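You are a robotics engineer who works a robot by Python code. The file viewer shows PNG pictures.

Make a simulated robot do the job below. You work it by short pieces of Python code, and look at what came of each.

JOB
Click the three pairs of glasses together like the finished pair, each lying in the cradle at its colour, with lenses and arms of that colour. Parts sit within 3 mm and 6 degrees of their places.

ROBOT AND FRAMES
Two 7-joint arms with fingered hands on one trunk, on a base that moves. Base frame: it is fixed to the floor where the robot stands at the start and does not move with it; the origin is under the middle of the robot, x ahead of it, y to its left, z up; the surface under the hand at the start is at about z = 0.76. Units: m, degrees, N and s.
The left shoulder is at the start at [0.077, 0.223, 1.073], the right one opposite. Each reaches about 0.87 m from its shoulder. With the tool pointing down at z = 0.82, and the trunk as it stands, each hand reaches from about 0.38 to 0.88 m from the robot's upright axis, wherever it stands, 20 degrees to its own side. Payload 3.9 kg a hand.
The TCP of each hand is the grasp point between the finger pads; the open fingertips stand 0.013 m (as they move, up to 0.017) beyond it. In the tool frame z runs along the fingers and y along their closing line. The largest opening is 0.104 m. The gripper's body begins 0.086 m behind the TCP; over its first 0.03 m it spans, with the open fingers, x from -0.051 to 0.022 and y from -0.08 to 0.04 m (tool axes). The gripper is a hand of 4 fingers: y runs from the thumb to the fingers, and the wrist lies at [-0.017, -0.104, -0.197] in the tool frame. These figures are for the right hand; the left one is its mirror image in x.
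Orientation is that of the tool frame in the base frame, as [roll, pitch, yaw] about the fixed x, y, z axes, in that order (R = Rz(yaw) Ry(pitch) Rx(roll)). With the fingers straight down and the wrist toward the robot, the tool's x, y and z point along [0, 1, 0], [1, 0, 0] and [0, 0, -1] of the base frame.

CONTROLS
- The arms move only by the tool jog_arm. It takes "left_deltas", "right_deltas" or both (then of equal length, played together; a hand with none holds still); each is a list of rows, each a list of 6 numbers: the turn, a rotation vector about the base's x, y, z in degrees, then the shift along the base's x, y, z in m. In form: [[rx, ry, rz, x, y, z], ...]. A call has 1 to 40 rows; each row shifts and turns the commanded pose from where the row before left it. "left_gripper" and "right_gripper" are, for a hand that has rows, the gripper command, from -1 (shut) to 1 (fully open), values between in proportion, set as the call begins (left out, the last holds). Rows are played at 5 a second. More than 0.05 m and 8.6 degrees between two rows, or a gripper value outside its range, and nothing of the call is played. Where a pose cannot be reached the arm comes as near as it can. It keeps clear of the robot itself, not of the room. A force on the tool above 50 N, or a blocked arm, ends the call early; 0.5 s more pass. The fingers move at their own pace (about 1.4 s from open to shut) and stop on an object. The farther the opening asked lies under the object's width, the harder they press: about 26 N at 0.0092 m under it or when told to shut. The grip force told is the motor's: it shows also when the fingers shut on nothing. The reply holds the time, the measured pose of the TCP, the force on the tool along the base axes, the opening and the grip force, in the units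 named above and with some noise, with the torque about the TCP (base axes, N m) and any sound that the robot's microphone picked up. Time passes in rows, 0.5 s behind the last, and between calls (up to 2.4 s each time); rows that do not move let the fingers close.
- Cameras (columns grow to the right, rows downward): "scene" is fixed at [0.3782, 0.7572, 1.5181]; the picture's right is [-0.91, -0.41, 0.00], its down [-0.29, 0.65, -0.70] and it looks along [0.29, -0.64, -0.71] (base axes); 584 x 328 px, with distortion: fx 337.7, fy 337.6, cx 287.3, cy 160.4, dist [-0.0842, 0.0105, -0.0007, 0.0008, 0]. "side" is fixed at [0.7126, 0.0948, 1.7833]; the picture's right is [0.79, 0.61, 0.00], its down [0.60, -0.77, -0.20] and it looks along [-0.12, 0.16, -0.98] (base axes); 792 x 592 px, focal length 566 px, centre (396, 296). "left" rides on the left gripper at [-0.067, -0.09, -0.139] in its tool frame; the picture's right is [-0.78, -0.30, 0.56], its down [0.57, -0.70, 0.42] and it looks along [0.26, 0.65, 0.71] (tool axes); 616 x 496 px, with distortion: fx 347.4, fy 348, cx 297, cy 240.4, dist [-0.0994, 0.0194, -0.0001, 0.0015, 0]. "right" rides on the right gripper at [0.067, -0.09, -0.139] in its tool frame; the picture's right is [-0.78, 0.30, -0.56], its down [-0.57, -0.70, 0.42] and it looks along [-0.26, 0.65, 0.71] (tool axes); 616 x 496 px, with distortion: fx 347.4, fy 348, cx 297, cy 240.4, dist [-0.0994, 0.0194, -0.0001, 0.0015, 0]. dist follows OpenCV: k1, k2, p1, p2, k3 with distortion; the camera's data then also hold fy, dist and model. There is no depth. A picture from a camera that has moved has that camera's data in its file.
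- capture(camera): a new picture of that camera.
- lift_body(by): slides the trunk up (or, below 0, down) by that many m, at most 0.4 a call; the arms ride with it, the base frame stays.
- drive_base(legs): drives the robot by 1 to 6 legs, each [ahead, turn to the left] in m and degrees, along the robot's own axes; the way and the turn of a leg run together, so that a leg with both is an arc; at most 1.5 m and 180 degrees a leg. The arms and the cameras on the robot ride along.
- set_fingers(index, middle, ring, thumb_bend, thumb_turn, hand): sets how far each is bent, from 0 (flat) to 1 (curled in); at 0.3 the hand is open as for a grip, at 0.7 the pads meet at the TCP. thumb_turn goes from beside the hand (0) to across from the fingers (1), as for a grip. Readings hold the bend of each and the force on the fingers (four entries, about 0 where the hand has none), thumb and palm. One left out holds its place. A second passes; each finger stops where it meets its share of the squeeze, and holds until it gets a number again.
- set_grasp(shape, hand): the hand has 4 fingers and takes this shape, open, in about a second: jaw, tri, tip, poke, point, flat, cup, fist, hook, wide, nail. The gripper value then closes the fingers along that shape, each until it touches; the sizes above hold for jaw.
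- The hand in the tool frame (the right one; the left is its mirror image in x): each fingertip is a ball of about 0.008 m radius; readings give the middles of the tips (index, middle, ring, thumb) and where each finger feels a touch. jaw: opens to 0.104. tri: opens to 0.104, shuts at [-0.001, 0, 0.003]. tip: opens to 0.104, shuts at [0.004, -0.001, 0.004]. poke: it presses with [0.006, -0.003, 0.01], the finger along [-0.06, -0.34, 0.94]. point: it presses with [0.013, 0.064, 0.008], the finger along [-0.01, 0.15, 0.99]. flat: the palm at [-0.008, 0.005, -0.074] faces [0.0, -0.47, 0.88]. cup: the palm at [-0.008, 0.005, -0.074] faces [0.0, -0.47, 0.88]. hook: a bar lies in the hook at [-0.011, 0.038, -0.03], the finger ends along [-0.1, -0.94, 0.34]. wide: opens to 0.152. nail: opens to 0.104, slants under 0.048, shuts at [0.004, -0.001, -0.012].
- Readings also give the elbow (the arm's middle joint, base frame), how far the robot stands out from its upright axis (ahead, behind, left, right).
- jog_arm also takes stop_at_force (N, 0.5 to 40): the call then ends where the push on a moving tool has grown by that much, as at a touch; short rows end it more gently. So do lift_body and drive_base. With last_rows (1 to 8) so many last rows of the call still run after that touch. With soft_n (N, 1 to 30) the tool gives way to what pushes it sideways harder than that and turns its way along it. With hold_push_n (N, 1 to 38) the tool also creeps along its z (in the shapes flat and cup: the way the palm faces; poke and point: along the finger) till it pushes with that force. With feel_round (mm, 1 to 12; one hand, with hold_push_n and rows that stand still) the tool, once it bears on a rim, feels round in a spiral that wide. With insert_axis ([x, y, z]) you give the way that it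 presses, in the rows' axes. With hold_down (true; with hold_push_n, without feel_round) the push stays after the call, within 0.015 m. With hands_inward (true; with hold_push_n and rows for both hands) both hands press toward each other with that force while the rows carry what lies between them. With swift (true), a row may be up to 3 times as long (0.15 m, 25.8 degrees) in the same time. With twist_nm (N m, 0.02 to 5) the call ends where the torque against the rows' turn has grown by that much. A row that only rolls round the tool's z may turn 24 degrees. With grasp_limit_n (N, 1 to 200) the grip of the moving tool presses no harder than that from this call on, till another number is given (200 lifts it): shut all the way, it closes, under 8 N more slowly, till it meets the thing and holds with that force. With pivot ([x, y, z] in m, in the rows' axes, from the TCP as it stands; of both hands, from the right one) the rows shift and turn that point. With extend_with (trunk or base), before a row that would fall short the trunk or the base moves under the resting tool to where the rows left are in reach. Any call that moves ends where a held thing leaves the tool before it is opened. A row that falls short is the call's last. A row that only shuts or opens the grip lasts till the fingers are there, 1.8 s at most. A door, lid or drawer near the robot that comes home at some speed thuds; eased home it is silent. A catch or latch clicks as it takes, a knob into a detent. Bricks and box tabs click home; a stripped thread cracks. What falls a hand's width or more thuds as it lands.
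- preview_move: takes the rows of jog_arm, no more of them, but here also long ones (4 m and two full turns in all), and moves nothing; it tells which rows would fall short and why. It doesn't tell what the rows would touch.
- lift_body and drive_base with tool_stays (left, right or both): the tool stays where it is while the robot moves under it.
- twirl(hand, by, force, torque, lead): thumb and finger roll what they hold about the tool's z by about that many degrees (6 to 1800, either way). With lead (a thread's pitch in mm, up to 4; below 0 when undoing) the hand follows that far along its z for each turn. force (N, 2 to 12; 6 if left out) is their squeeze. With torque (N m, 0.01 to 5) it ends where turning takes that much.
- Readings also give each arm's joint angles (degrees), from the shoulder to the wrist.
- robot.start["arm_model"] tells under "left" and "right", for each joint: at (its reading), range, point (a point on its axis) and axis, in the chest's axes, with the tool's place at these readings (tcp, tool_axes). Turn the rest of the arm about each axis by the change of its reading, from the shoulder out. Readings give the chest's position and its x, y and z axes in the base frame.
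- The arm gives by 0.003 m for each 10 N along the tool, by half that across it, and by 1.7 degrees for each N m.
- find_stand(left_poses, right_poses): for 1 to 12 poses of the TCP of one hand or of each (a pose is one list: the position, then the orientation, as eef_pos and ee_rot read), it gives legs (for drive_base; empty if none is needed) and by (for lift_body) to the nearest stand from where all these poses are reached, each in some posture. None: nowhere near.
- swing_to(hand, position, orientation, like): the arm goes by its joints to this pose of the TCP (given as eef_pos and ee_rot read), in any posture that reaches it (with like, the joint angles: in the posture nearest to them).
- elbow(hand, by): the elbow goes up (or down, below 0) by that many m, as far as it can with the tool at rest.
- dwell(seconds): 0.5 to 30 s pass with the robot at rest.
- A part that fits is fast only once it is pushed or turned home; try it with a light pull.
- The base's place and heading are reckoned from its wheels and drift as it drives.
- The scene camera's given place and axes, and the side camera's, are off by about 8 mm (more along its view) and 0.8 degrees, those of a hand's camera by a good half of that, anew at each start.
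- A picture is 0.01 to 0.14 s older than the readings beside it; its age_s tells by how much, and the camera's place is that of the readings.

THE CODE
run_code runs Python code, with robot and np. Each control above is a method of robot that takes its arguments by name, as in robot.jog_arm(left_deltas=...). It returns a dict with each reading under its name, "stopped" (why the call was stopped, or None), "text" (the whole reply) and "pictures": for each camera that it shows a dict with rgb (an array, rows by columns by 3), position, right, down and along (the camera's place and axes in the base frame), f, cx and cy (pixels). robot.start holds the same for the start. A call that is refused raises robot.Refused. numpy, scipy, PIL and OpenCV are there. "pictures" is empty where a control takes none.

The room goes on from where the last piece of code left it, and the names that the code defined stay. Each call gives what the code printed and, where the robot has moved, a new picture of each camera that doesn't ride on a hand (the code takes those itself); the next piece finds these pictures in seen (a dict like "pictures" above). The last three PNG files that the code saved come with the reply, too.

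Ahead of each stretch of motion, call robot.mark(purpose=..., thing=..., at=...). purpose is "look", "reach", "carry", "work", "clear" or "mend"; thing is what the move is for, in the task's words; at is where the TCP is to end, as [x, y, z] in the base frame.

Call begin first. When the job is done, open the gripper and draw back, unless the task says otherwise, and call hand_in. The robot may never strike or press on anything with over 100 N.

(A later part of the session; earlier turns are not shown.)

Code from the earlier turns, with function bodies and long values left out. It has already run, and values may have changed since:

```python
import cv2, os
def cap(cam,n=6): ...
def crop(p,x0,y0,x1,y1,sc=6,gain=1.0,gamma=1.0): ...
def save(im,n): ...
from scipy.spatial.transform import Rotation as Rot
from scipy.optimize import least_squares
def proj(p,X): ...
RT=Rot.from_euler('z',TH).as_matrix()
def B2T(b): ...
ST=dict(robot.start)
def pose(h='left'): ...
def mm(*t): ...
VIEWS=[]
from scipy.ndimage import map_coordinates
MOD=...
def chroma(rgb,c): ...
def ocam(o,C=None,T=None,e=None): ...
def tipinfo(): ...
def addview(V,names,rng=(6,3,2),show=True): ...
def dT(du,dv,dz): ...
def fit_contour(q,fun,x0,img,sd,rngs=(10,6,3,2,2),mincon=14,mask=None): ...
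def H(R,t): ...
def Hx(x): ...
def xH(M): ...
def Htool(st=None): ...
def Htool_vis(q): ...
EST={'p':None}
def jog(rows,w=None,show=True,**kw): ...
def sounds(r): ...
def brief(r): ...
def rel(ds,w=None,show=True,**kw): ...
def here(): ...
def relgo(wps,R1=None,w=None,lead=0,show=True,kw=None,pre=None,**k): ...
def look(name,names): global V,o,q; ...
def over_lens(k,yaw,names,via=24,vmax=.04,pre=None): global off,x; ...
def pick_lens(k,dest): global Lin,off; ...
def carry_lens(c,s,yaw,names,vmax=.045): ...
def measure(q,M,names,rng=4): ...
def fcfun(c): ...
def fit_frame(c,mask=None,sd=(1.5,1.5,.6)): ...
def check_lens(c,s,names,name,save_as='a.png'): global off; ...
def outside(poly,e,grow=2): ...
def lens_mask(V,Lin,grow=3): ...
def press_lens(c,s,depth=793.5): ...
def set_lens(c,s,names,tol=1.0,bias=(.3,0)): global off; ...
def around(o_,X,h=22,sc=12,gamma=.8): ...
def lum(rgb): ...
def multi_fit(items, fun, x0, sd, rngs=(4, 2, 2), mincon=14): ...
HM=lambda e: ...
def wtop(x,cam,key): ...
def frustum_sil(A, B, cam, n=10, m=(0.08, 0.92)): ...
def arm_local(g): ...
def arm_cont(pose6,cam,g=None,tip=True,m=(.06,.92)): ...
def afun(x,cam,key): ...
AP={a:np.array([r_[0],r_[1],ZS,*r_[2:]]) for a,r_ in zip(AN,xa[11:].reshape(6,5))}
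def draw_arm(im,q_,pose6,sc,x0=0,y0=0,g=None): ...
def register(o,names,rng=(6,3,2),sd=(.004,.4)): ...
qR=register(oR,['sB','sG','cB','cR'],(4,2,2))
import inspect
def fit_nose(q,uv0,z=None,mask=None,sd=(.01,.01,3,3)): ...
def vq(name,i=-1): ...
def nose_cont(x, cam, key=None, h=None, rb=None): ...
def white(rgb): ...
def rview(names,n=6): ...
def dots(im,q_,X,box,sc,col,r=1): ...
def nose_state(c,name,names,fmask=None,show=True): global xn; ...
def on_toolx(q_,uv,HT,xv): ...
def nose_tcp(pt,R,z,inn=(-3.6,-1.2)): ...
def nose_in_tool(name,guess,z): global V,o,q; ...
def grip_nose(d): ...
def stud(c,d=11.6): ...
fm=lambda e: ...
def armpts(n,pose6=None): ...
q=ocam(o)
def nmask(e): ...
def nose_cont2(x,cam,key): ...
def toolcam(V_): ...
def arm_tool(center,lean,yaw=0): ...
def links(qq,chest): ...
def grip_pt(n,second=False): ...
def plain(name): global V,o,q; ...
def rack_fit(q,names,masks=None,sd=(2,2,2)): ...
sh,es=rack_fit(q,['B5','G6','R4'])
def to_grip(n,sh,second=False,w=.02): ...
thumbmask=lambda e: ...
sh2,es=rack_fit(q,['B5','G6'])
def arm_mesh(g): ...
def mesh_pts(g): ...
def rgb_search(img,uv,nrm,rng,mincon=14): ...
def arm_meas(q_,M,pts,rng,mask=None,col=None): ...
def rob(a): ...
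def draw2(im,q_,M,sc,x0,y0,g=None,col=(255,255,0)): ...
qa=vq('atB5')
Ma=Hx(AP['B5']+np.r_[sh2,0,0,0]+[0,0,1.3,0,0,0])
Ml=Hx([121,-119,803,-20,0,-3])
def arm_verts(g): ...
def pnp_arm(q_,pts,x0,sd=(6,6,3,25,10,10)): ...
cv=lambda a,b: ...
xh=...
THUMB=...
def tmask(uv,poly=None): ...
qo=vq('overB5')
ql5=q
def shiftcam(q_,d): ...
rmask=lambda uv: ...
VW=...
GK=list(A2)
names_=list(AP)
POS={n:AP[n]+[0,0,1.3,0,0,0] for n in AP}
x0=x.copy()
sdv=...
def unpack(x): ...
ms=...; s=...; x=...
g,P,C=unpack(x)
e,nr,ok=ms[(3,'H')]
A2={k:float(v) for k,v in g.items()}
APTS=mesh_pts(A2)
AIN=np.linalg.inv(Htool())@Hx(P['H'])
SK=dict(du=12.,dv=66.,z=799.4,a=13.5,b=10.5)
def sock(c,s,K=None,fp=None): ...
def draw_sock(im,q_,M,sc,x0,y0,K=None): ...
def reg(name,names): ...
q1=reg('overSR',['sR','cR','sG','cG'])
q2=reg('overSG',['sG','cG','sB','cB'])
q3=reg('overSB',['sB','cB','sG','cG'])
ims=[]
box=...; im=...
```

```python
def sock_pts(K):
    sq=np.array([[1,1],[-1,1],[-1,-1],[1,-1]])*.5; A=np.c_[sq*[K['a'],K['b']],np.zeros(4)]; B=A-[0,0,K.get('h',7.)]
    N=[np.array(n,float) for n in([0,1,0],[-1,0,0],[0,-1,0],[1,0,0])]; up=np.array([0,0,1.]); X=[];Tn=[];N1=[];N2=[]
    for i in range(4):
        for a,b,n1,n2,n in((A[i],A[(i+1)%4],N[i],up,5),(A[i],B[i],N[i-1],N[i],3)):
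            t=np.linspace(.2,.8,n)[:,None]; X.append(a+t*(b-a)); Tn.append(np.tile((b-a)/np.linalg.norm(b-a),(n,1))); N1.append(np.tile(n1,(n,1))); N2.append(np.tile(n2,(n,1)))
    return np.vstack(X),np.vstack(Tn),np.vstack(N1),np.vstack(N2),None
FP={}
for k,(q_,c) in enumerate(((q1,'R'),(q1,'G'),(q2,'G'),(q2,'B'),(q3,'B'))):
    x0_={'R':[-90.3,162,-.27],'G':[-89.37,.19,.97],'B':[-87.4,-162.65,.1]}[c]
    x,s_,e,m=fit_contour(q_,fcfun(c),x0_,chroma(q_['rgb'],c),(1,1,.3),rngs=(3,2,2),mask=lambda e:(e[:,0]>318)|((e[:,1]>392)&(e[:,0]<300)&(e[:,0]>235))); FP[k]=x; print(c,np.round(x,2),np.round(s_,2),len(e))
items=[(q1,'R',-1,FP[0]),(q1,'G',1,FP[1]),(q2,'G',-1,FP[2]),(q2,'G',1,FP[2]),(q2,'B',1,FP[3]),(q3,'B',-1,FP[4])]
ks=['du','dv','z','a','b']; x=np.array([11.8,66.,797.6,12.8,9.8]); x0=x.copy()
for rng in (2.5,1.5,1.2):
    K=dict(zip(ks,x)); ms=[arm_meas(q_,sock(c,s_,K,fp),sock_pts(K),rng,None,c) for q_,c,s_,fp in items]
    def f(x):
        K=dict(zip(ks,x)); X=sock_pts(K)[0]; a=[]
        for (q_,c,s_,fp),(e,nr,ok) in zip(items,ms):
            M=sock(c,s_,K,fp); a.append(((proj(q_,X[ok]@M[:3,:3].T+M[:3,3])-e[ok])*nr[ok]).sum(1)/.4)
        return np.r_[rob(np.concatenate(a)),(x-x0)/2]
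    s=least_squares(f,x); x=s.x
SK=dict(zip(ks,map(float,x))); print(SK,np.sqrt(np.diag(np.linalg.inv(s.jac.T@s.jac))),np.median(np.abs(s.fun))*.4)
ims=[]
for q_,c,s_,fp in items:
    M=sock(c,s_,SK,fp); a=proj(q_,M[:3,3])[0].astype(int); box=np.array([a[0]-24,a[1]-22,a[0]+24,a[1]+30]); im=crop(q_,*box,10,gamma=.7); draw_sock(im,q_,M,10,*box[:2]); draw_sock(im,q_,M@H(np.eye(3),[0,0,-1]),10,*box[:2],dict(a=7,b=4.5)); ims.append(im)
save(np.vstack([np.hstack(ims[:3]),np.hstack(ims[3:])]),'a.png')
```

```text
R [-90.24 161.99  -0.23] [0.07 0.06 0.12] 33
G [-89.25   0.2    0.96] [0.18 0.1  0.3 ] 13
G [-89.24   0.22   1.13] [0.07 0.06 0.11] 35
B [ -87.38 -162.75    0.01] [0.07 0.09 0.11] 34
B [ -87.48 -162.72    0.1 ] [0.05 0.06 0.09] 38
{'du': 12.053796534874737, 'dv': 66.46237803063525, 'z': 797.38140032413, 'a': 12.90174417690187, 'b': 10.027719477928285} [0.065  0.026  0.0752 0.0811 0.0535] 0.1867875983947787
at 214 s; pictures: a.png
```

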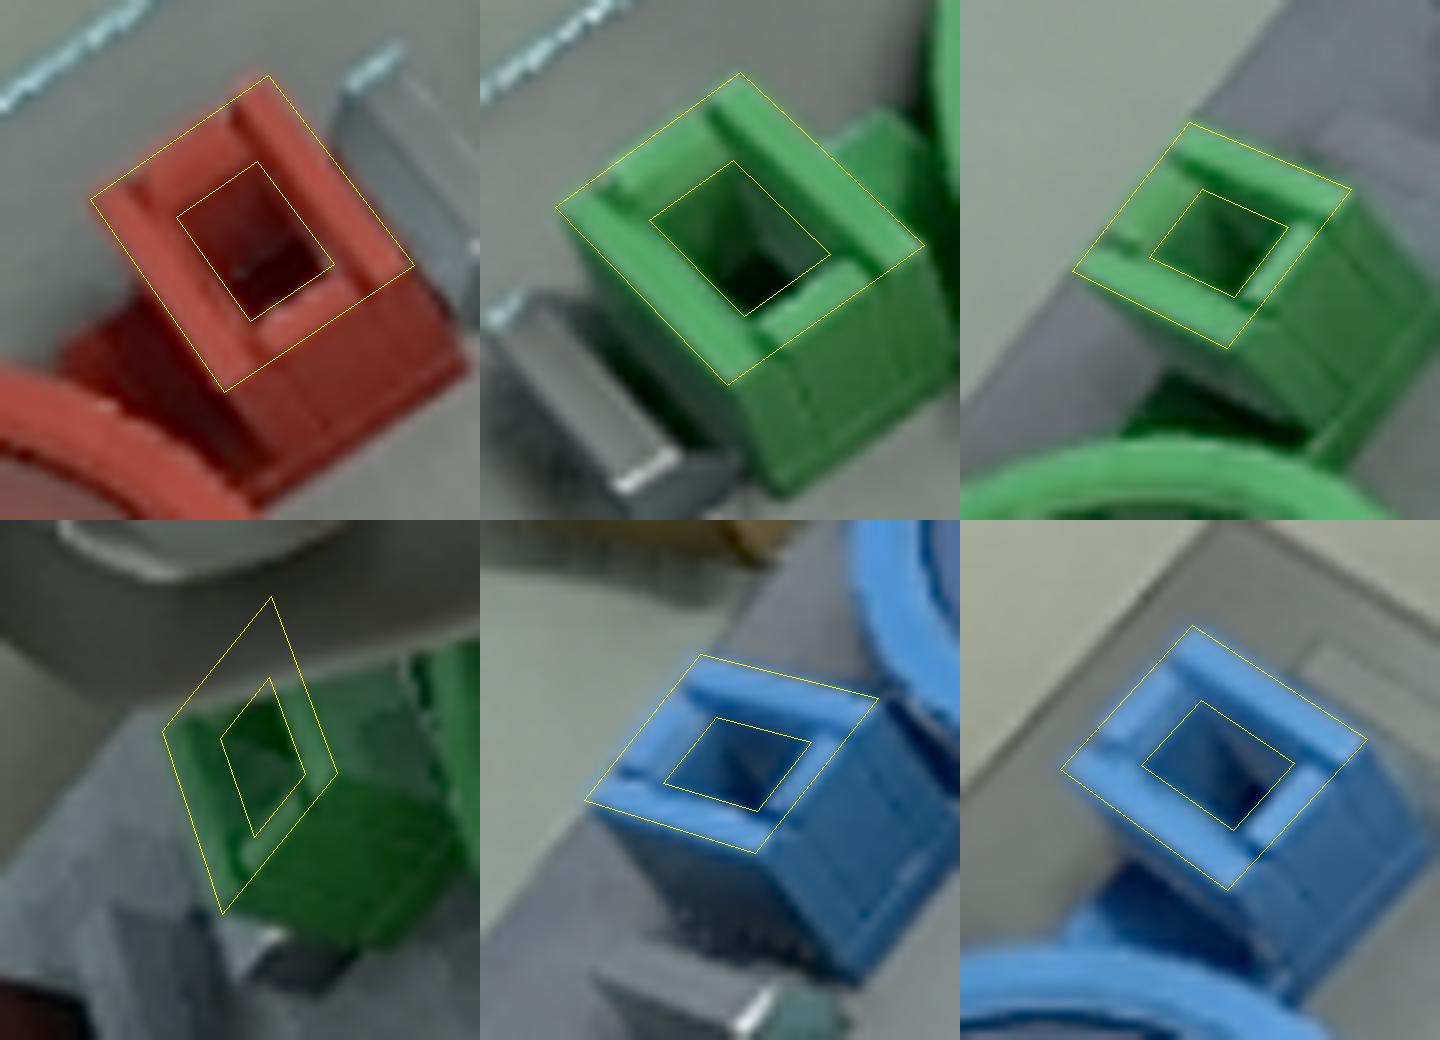

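```python
def tool_for_arm(c,s,up):
    Ht=sock(c,s)@H(np.eye(3),[0,0,up])@np.linalg.inv(AIN); return mm(*Ht[:3,3]),RT@Ht[:3,:3]
def fit_held(q_,col,M0,extra=(),sd=(2,2,1.5,4,3,3),rngs=(4,2.5,1.5,1.5),mask=tmask):
    x0=xH(M0); x=x0.copy(); X=APTS[0]; sd=np.array(sd,float)
    for rng in rngs:
        its=[(q_,mask)]+list(extra); ms=[arm_meas(qq,Hx(x),APTS,rng,mk_,col) for qq,mk_ in its]
        def f(x):
            M=Hx(x); a=[((proj(it[0],X[ok]@M[:3,:3].T+M[:3,3])-e[ok])*nr[ok]).sum(1)/.35 for it,(e,nr,ok) in zip(its,ms) if ok.any()]
            return np.r_[rob(np.concatenate(a)),(x-x0)/sd]
        s=least_squares(f,x); x=s.x
    print('held',np.round(x,2),'sd',np.round(np.sqrt(np.diag(np.linalg.inv(s.jac.T@s.jac))),2),[int(m[2].sum()) for m in ms],round(float(np.median(np.abs(s.fun[:-6])))*.35,2))
    return x,ms
tp,tR=tool_for_arm('B',-1,20); print(B2T(tp)*1000)
EST['p']=pose()[0]
robot.mark(purpose='carry',thing='blue arm',at=tp.tolist())
r=relgo([mm(70,-135,918),mm(-45,-215,918),tp],tR,vmax=.025,rspan=(.1,.85)); tipinfo(); print('elbow',B2T(ST['left_elbow'])*1000)
look('overBR',['sB','cB'])
x,ms=fit_held(q,'B',Htool_vis(q)@AIN)
im=crop(q,0,0,616,496,1.8,gamma=.75); save(im,'a.png')
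box=np.array([270,250,430,400]); im=crop(q,*box,6,gamma=.75); draw2(im,q,Hx(x),6,*box[:2]); draw_sock(im,q,sock('B',-1),6,*box[:2]); save(im,'b.png')
Rq=cap('right',6); save(crop(Rq,260,60,400,170,7,gamma=.7),'c.png')
```

```text
[ -72.1379 -228.9019  904.9188]
t 216.6 stop  | tray [ -73.2 -228.4  905.2] F [-0.8, -0.1, 0.2] w 0.0002 grip 16.1 []
  miss [-1.   0.5  0.3] rows 13 joints [17.4, 32.6, -10.7, 139.8, 54.3, -94.3, 7.9]
  tips I [ -75.8 -236.5  901.5] T [ -78.4 -221.1  902.9] mid [ -77.1 -228.8  902.2] yaw -80.3 dist 15.7 tool [-0.0071, 0.0038, 0.0046] [0.0012, -0.0091, 0.0014] ff [16.9, 0.0, 0.1, 0.1, 17.0, 0.0]
elbow [-340.933   34.031  851.8  ]
view overBR e [ 0.2 -0.   0.5] [ 0.02  0.01 -0.01] TCP shift [ 0.12 -0.37 -0.46] {'sB': 12, 'cB': 25}
held [ -78.02 -228.65  817.55    0.33    0.4    -0.08] sd [0.57 0.22 1.15 0.61 0.2  0.16] [36] 0.36
at 217 s; pictures: scene, side, a.png, b.png, c.png
```

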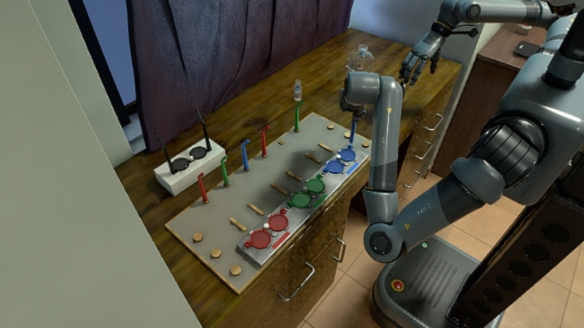

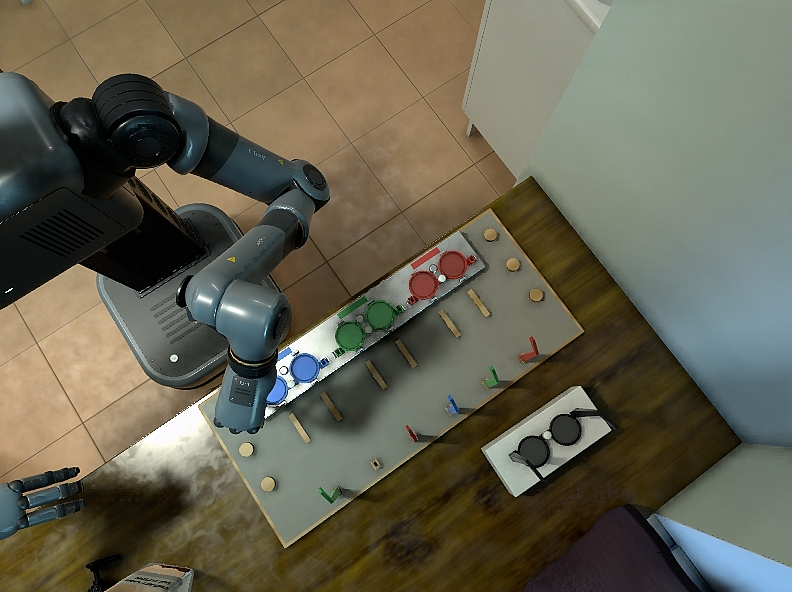

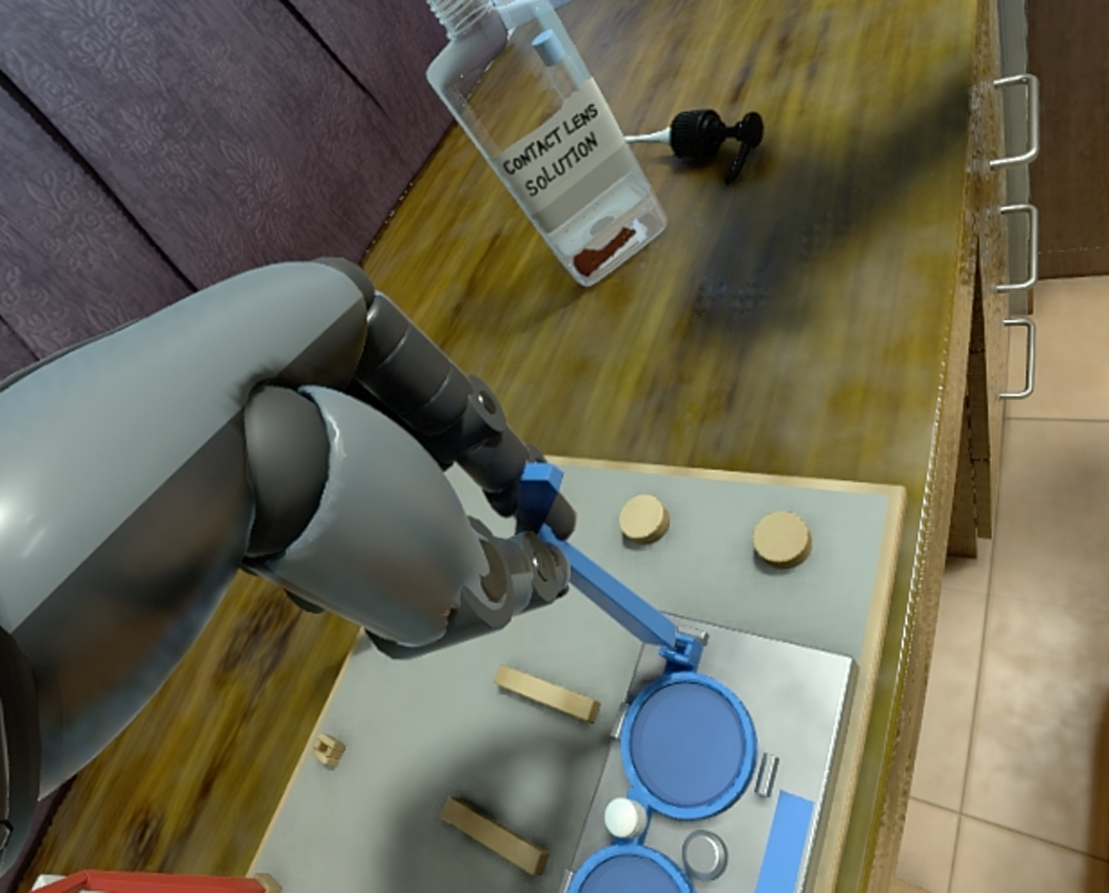

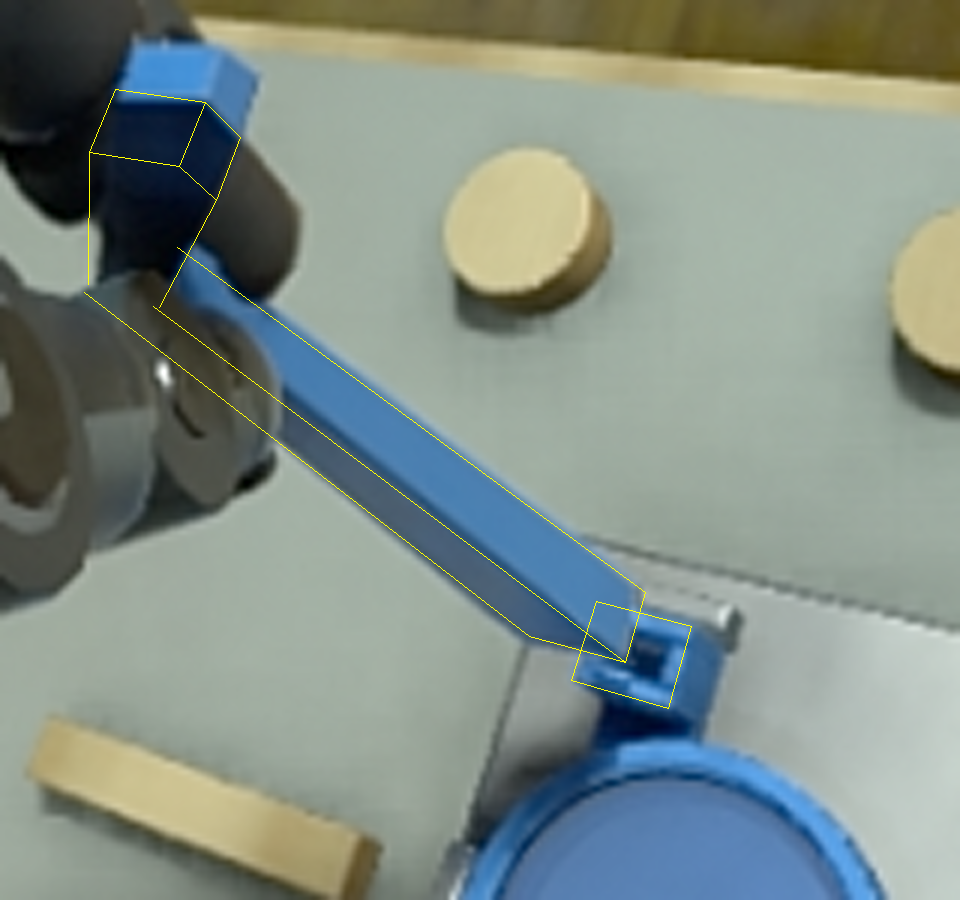

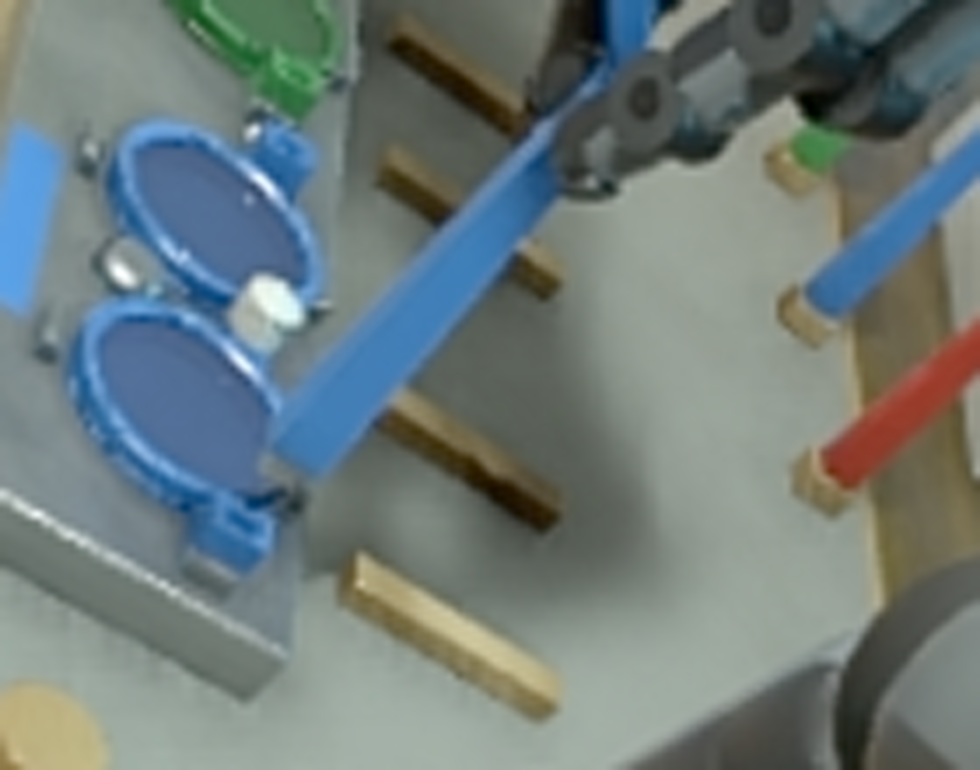

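```python
def held_search(q_,col,M0,extra=(),mask=tmask,show=True,yaws=(-14,-7,0,7,14),rolls=(-3,0,3),piv=86.):
    X=APTS[0]; best=None; Pv=H(np.eye(3),[0,0,piv]); Pi=np.linalg.inv(Pv)
    import io,contextlib
    for dy in yaws:
        for dr in rolls:
            with contextlib.redirect_stdout(io.StringIO()):
                try: x,ms=fit_held(q_,col,M0@Pv@Hx([0,0,0,dy,0,dr])@Pi,sd=(4,4,1.5,6,4,4),rngs=(6,4,2),mask=mask)
                except Exception: continue
            M=Hx(x); e,nr,ok=ms[0]; a=((proj(q_,X[ok]@M[:3,:3].T+M[:3,3])-e[ok])*nr[ok]).sum(1); sc=np.exp(-.5*(a/.4)**2).sum()
            if best is None or sc>best[0]: best=(sc,x)
    print('score',round(best[0],1))
    return fit_held(q_,col,Hx(best[1]),extra,sd=(3,3,2,4,3,3),rngs=(2.5,1.5,1.5),mask=mask)
x,ms=held_search(q,'B',Htool_vis(q)@AIN)
qr,o2=rview(['sB','cB','sG','cG'])
def rheld_mask(M,qq,hmax=70):
    a=proj(qq,(M@[0,0,0,1])[:3])[0]; b=proj(qq,(M@[0,0,hmax,1])[:3])[0]
    return lambda uv:((uv-a)@(b-a))/((b-a)@(b-a))<1
x2,ms2=fit_held(q,'B',Hx(x),[(qr,rheld_mask(Hx(x),qr))],sd=(3,3,2,4,3,3),rngs=(2.5,1.5,1.5))
print('socket',np.round(xH(sock('B',-1)),2))
box=np.array([270,245,430,400]); im=crop(q,*box,6,gamma=.75); draw2(im,q,Hx(x2),6,*box[:2]); draw_sock(im,q,sock('B',-1),6,*box[:2]); save(im,'b.png')
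box=np.array([280,95,335,150]); im=crop(qr,*box,18,gamma=.75); draw2(im,qr,Hx(x2),18,*box[:2]); draw_sock(im,qr,sock('B',-1),18,*box[:2])
for z_ in (0,-4,-8): draw_sock(im,qr,Hx(x2)@H(np.eye(3),[0,0,z_]),18,*box[:2],dict(a=6,b=3.6))
save(np.hstack([im,crop(qr,*box,18,gamma=.75)]),'c.png')
```

```text
score 49.4
held [ -75.82 -228.88  814.34    8.13    0.44    0.98] sd [0.46 0.16 0.9  0.45 0.14 0.14] [57] 0.14
held [ -76.9  -228.55  816.21    7.68    0.25    0.8 ] sd [0.1  0.07 0.18 0.39 0.07 0.1 ] [57, 30] 0.15
socket [ -75.23 -229.09  797.38    0.1     0.      0.  ]
at 217 s; pictures: b.png, c.png
```

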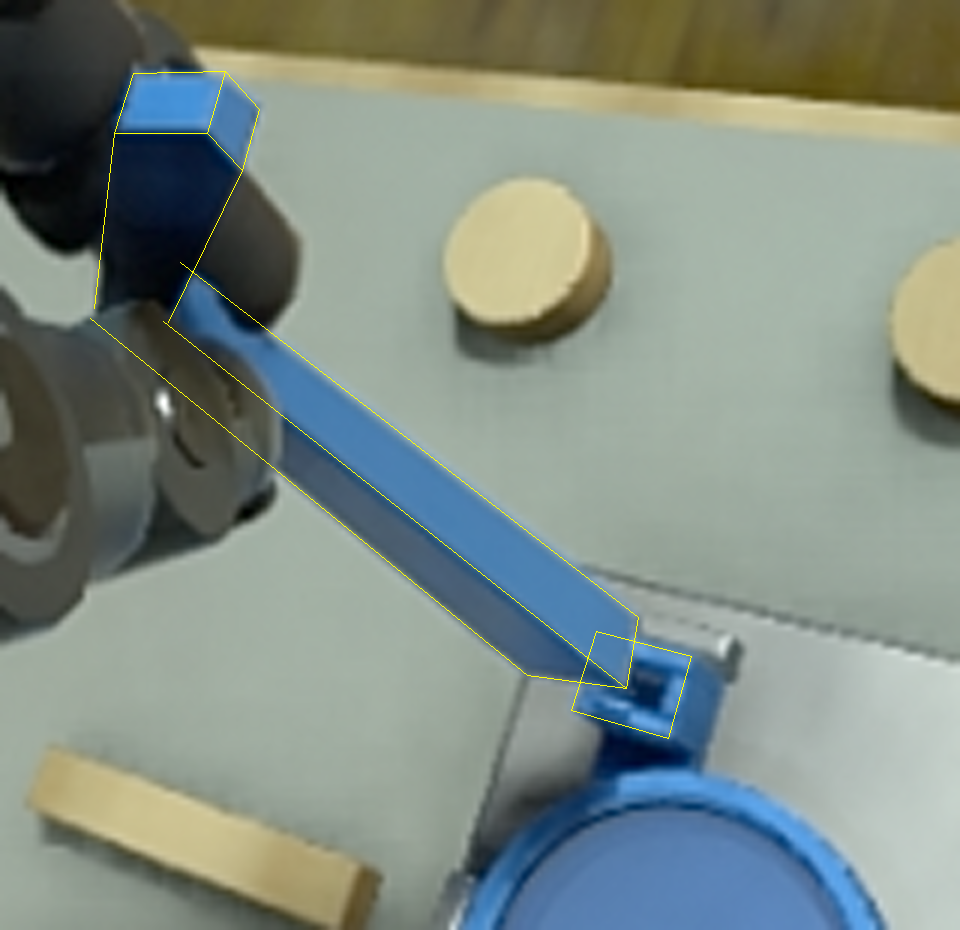

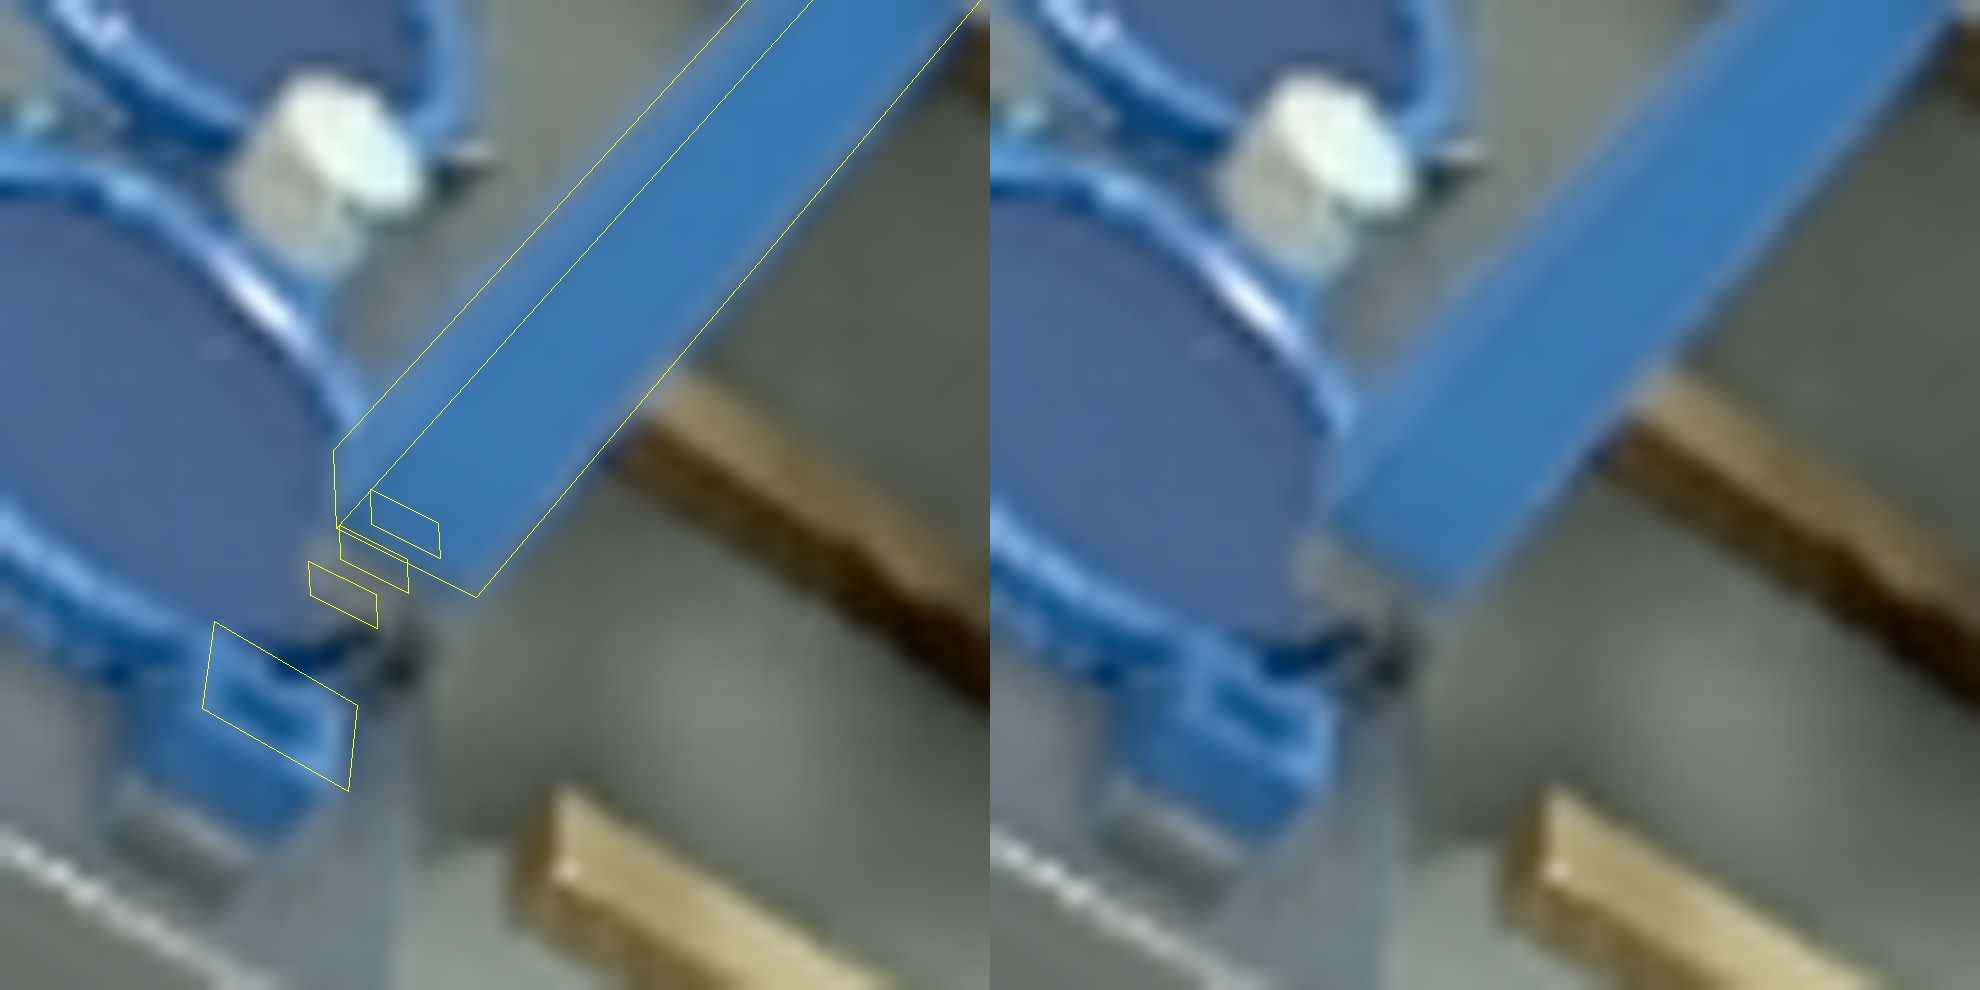

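```python
def corr_rows(Mnow,Mgoal,fr=(.35,.4,.25),frz=None):
    HT=Htool_vis(q); Hn=Mgoal@np.linalg.inv(Mnow)@HT
    d=Hn[:3,3]-HT[:3,3]; rv=np.degrees(Rot.from_matrix(Hn[:3,:3]@HT[:3,:3].T).as_rotvec()); print('corr',np.round(d,2),np.round(rv,2))
    return [list(RT@rv*a)+dT(d[0]*a,d[1]*a,d[2]*b).tolist() for a,b in zip(fr,frz or fr)],d
def sock_fit(q_,c,s,Marm=None,rngs=(2.5,1.5)):
    """lateral shift of the socket as this camera sees it"""
    pts=sock_pts(SK); x=np.zeros(2); mk_=None
    if Marm is not None:
        vv=np.array([[sx*7,sy*5,z_] for sx in(-1,1) for sy in(-1,1) for z_ in(0,60)]+[[sx*3.5,sy*2.3,-8.5] for sx in(-1,1) for sy in(-1,1)])
        hull=cv2.convexHull(proj(q_,vv@Marm[:3,:3].T+Marm[:3,3]).astype(np.float32)); mk_=lambda uv:tmask(uv,hull)
    for rng in rngs:
        M=H(np.eye(3),[*x,0])@sock(c,s); e,nr,ok=arm_meas(q_,M,pts,rng,mk_,c)
        def f(x):
            M=H(np.eye(3),[*x,0])@sock(c,s); return np.r_[rob(((proj(q_,pts[0][ok]@M[:3,:3].T+M[:3,3])-e[ok])*nr[ok]).sum(1)/.4),x/1.]
        x=least_squares(f,x).x
    return x,int(ok.sum())
def arm_state(c,s,name,names,search=False,use_r=True,fmask=None):
    global AIN,xh,qr
    look(name,names)
    xf,s_,e,m=fit_contour(q,fcfun(c),[MOD['c'+c+k] for k in 'uva'],chroma(q['rgb'],c),(1,1,.5),rngs=(3,2,2),mask=fmask or (lambda e:e[:,0]>318)); print('frame',np.round(xf,2),np.round(s_,2),len(e))
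    for k,v in zip('uva',xf): MOD['c'+c+k]=v
    M0=Htool_vis(q)@AIN
    x,ms=held_search(q,c,M0) if search else held_search(q,c,M0,yaws=(-7,0,7),rolls=(0,))
    dl,n=sock_fit(q,c,s,Hx(x)); print('socket seen by left, shift',np.round(dl,2),n)
    ims=[]
    if use_r:
        qr,o2=rview(['sB','cB','sG','cG']+(['sR'] if c=='R' else [])); dr,n=sock_fit(qr,c,s,Hx(x)); print('socket seen by right, shift',np.round(dr,2),n)
        qr=shiftcam(qr,np.r_[dl-dr,0,0,0,0])
        x,ms=fit_held(q,c,Hx(x),[(qr,rheld_mask(Hx(x),qr))],sd=(3,3,2,4,3,3),rngs=(2.5,1.5,1.5))
        a=proj(qr,x[:3])[0].astype(int); box=np.array([a[0]-22,max(a[1]-25,0),a[0]+28,max(a[1]-25,0)+50]); im=crop(qr,*box,18,gamma=.75); draw2(im,qr,Hx(x),18,*box[:2]); draw_sock(im,qr,H(np.eye(3),[*dl,0])@sock(c,s),18,*box[:2]); draw_sock(im,qr,Hx(x)@H(np.eye(3),[0,0,-8]),18,*box[:2],dict(a=6,b=3.6)); ims.append(im)
    Ms=H(np.eye(3),[*dl,0])@sock(c,s); xh=x; AIN=np.linalg.inv(Htool_vis(q))@Hx(x)
    D=np.linalg.inv(Ms)@Hx(x); print('ARM in socket frame',np.round(xH(D),2),'peg tip',np.round((D@[0,0,-8,1])[:3],2))
    box=np.array([270,245,450,425]); im=crop(q,*box,5,gamma=.75); draw2(im,q,Hx(x),5,*box[:2]); draw_sock(im,q,Ms,5,*box[:2])
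    save(np.hstack([im]+[i_ for i_ in ims if i_.shape[0]==900]),'a.png'); return Hx(x),Ms
xh=np.array([-76.3,-228.7,815.2,7.9,.3,.9]); AIN=np.linalg.inv(Htool_vis(q))@Hx(xh)
rows,d=corr_rows(Hx(xh),sock('B',-1)@H(np.eye(3),[0,0,11]))
robot.mark(purpose='carry',thing='blue arm',at=(pose()[0]+dT(d[0],d[1],d[2]-10)).tolist())
r=jog(rows); tipinfo()
Ma,Ms=arm_state('B',-1,'overBR2',['sB','cB'])
```

```text
corr [ 0.56  0.58 -6.81] [-0.88 -0.36 -7.8 ]
t 217.7 stop  | tray [ -70.2 -230.1  897.1] F [0.7, -0.2, 0.3] w 0.0002 grip 15.9 []
  tips I [ -73.8 -237.8  893.5] T [ -74.3 -222.2  894.6] mid [ -74.1 -230.   894. ] yaw -88.1 dist 15.7 tool [-0.0071, 0.0038, 0.0046] [0.0012, -0.0091, 0.0014] ff [17.0, 0.0, 0.0, 0.0, 17.0, 0.1]
view overBR2 e [ 0.4  0.3 -1.7] [-0.09 -0.01 -0.09] TCP shift [-1.34  1.23  0.64] {'sB': 12, 'cB': 20}
frame [ -87.28 -162.79    0.28] [0.11 0.09 0.2 ] 32
score 47.0
held [ -73.77 -229.86  807.56    0.72    0.      0.1 ] sd [0.45 0.23 0.89 0.47 0.15 0.14] [58] 0.19
socket seen by left, shift [-0.74  0.07] 17
socket seen by right, shift [0.08 1.02] 11
held [ -74.31 -229.58  808.79    0.39   -0.19   -0.03] sd [0.1  0.08 0.2  0.41 0.08 0.11] [58, 27] 0.19
ARM in socket frame [ 1.33 -0.46 11.41  0.12 -0.19 -0.03] peg tip [ 1.36 -0.47  3.41]
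at 218 s; pictures: scene, side, a.png
```

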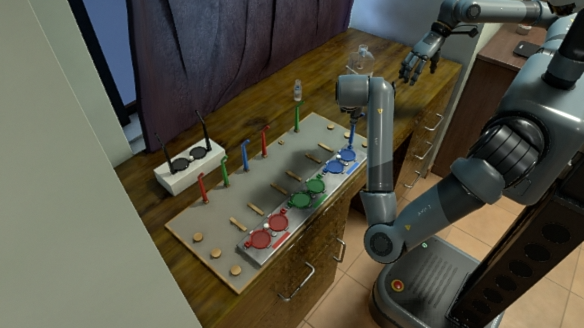

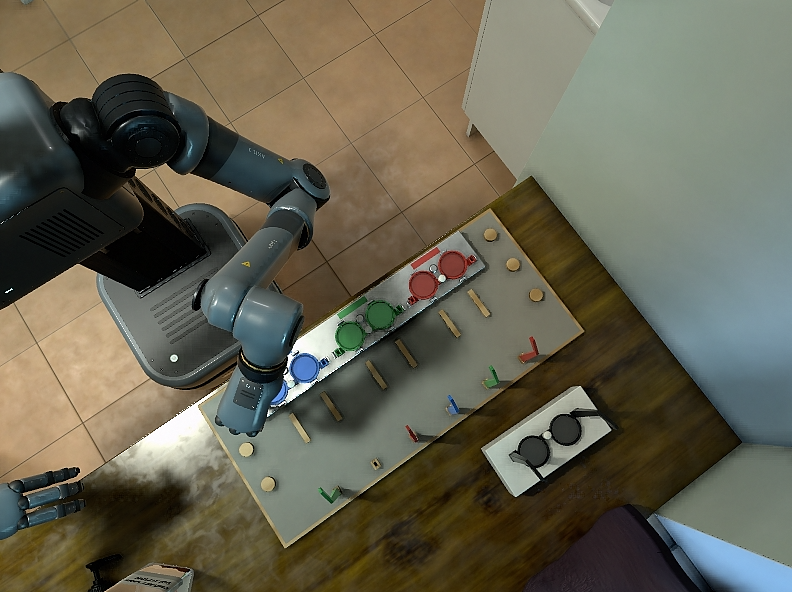

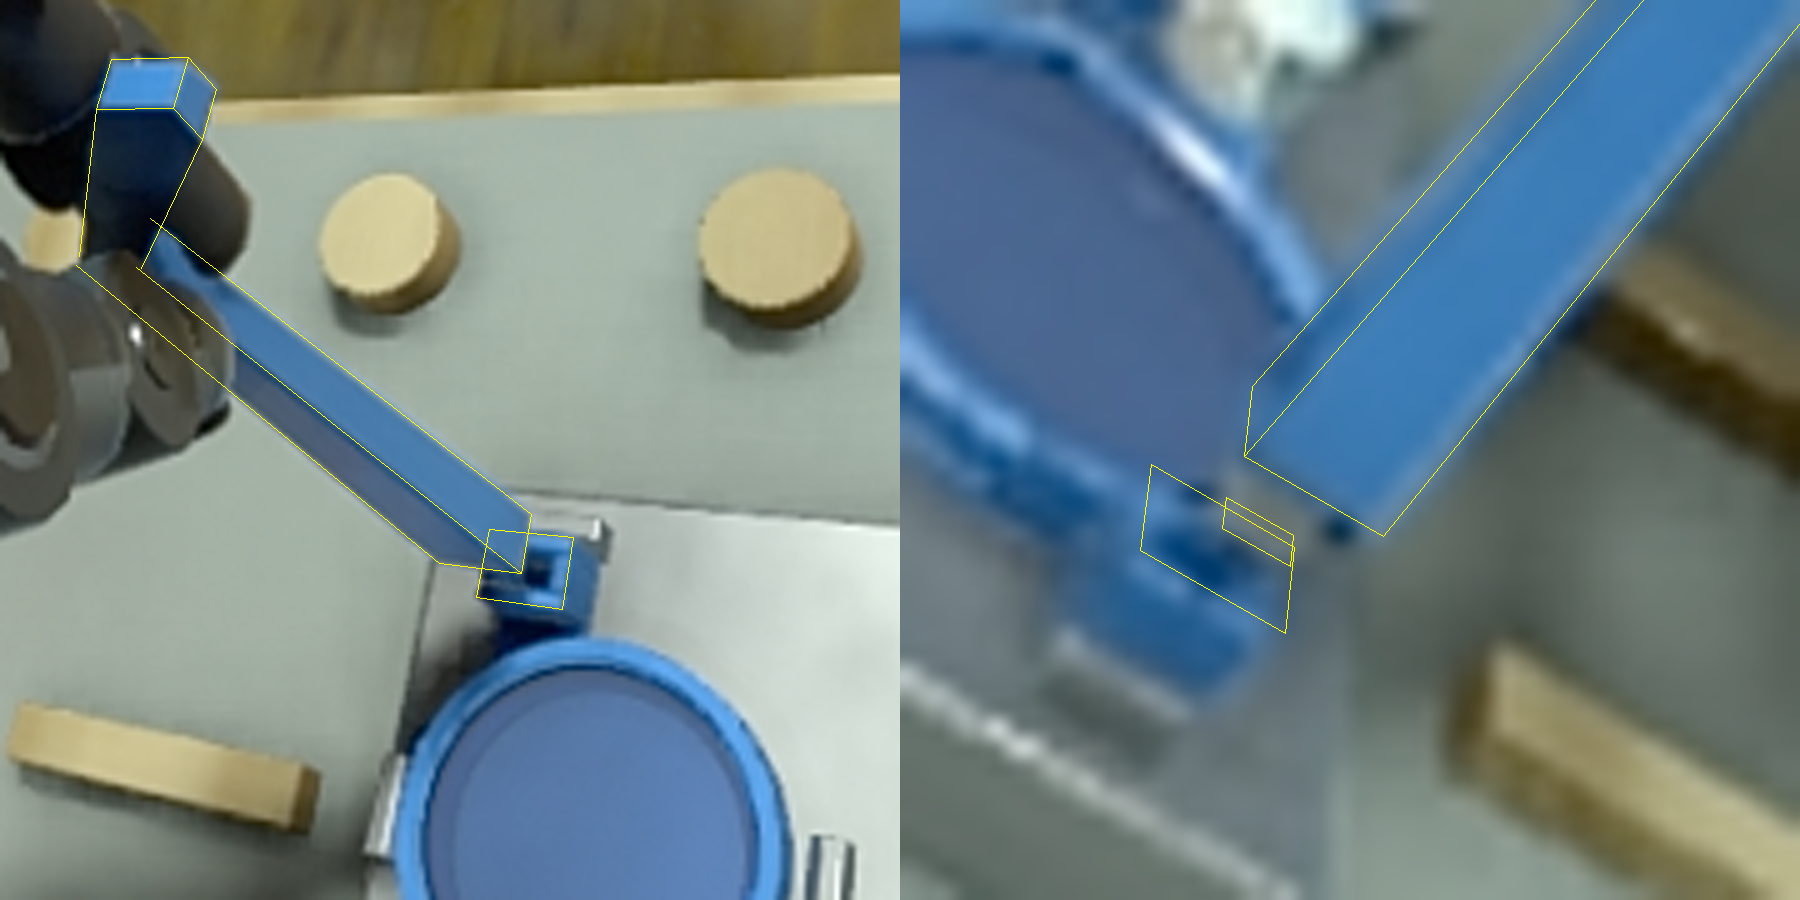

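```python
robot.mark(purpose='work',thing='blue arm',at=(pose()[0]+dT(-1.1,.4,-11.4)).tolist())
r=rel([(-1.1,.4,-1),(0,0,-2),(0,0,-2),(0,0,-2),(0,0,-2),(0,0,-2),(0,0,-2),(0,0,-2),(0,0,-2)],stop_at_force=4); tipinfo()
Ma,Ms=arm_state('B',-1,'inBR',['sB','cB'])
```

```text
t 220.0 stop stopped in row 9 (left hand): the force on the tool changed by as much | tray [ -72.  -229.6  885. ] F [0.8, -0.6, 1.6] w 0.0004 grip 15.8 ['heard: snap']
  tips I [ -74.6 -237.5  881.4] T [ -76.9 -222.6  882.4] mid [ -75.8 -230.   881.9] yaw -81.4 dist 15.1 tool [-0.0064, 0.0045, 0.0046] [0.0001, -0.0088, 0.0016] ff [18.0, 0.1, 0.2, 0.1, 17.8, 0.0]
view inBR e [ 0.1 -1.3 -2.5] [-0.05 -0.13 -0.15] TCP shift [-1.4   0.29  2.41] {'sB': 12, 'cB': 23}
frame [ -87.83 -162.8     1.16] [0.12 0.1  0.2 ] 32
score 48.5
held [ -75.99 -228.75  798.8     8.43   -0.97    0.86] sd [0.4  0.2  0.79 0.52 0.12 0.16] [58] 0.15
socket seen by left, shift [-0.3  -0.57] 1
socket seen by right, shift [-1.    0.39] 1
held [ -74.49 -229.44  795.98    9.36   -0.7     1.22] sd [0.11 0.09 0.23 0.49 0.09 0.13] [58, 26] 0.19
ARM in socket frame [ 0.24  0.13 -1.4   8.21 -0.7   1.22] peg tip [ 0.31  0.31 -9.4 ]
at 220 s; pictures: scene, side, a.png
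```

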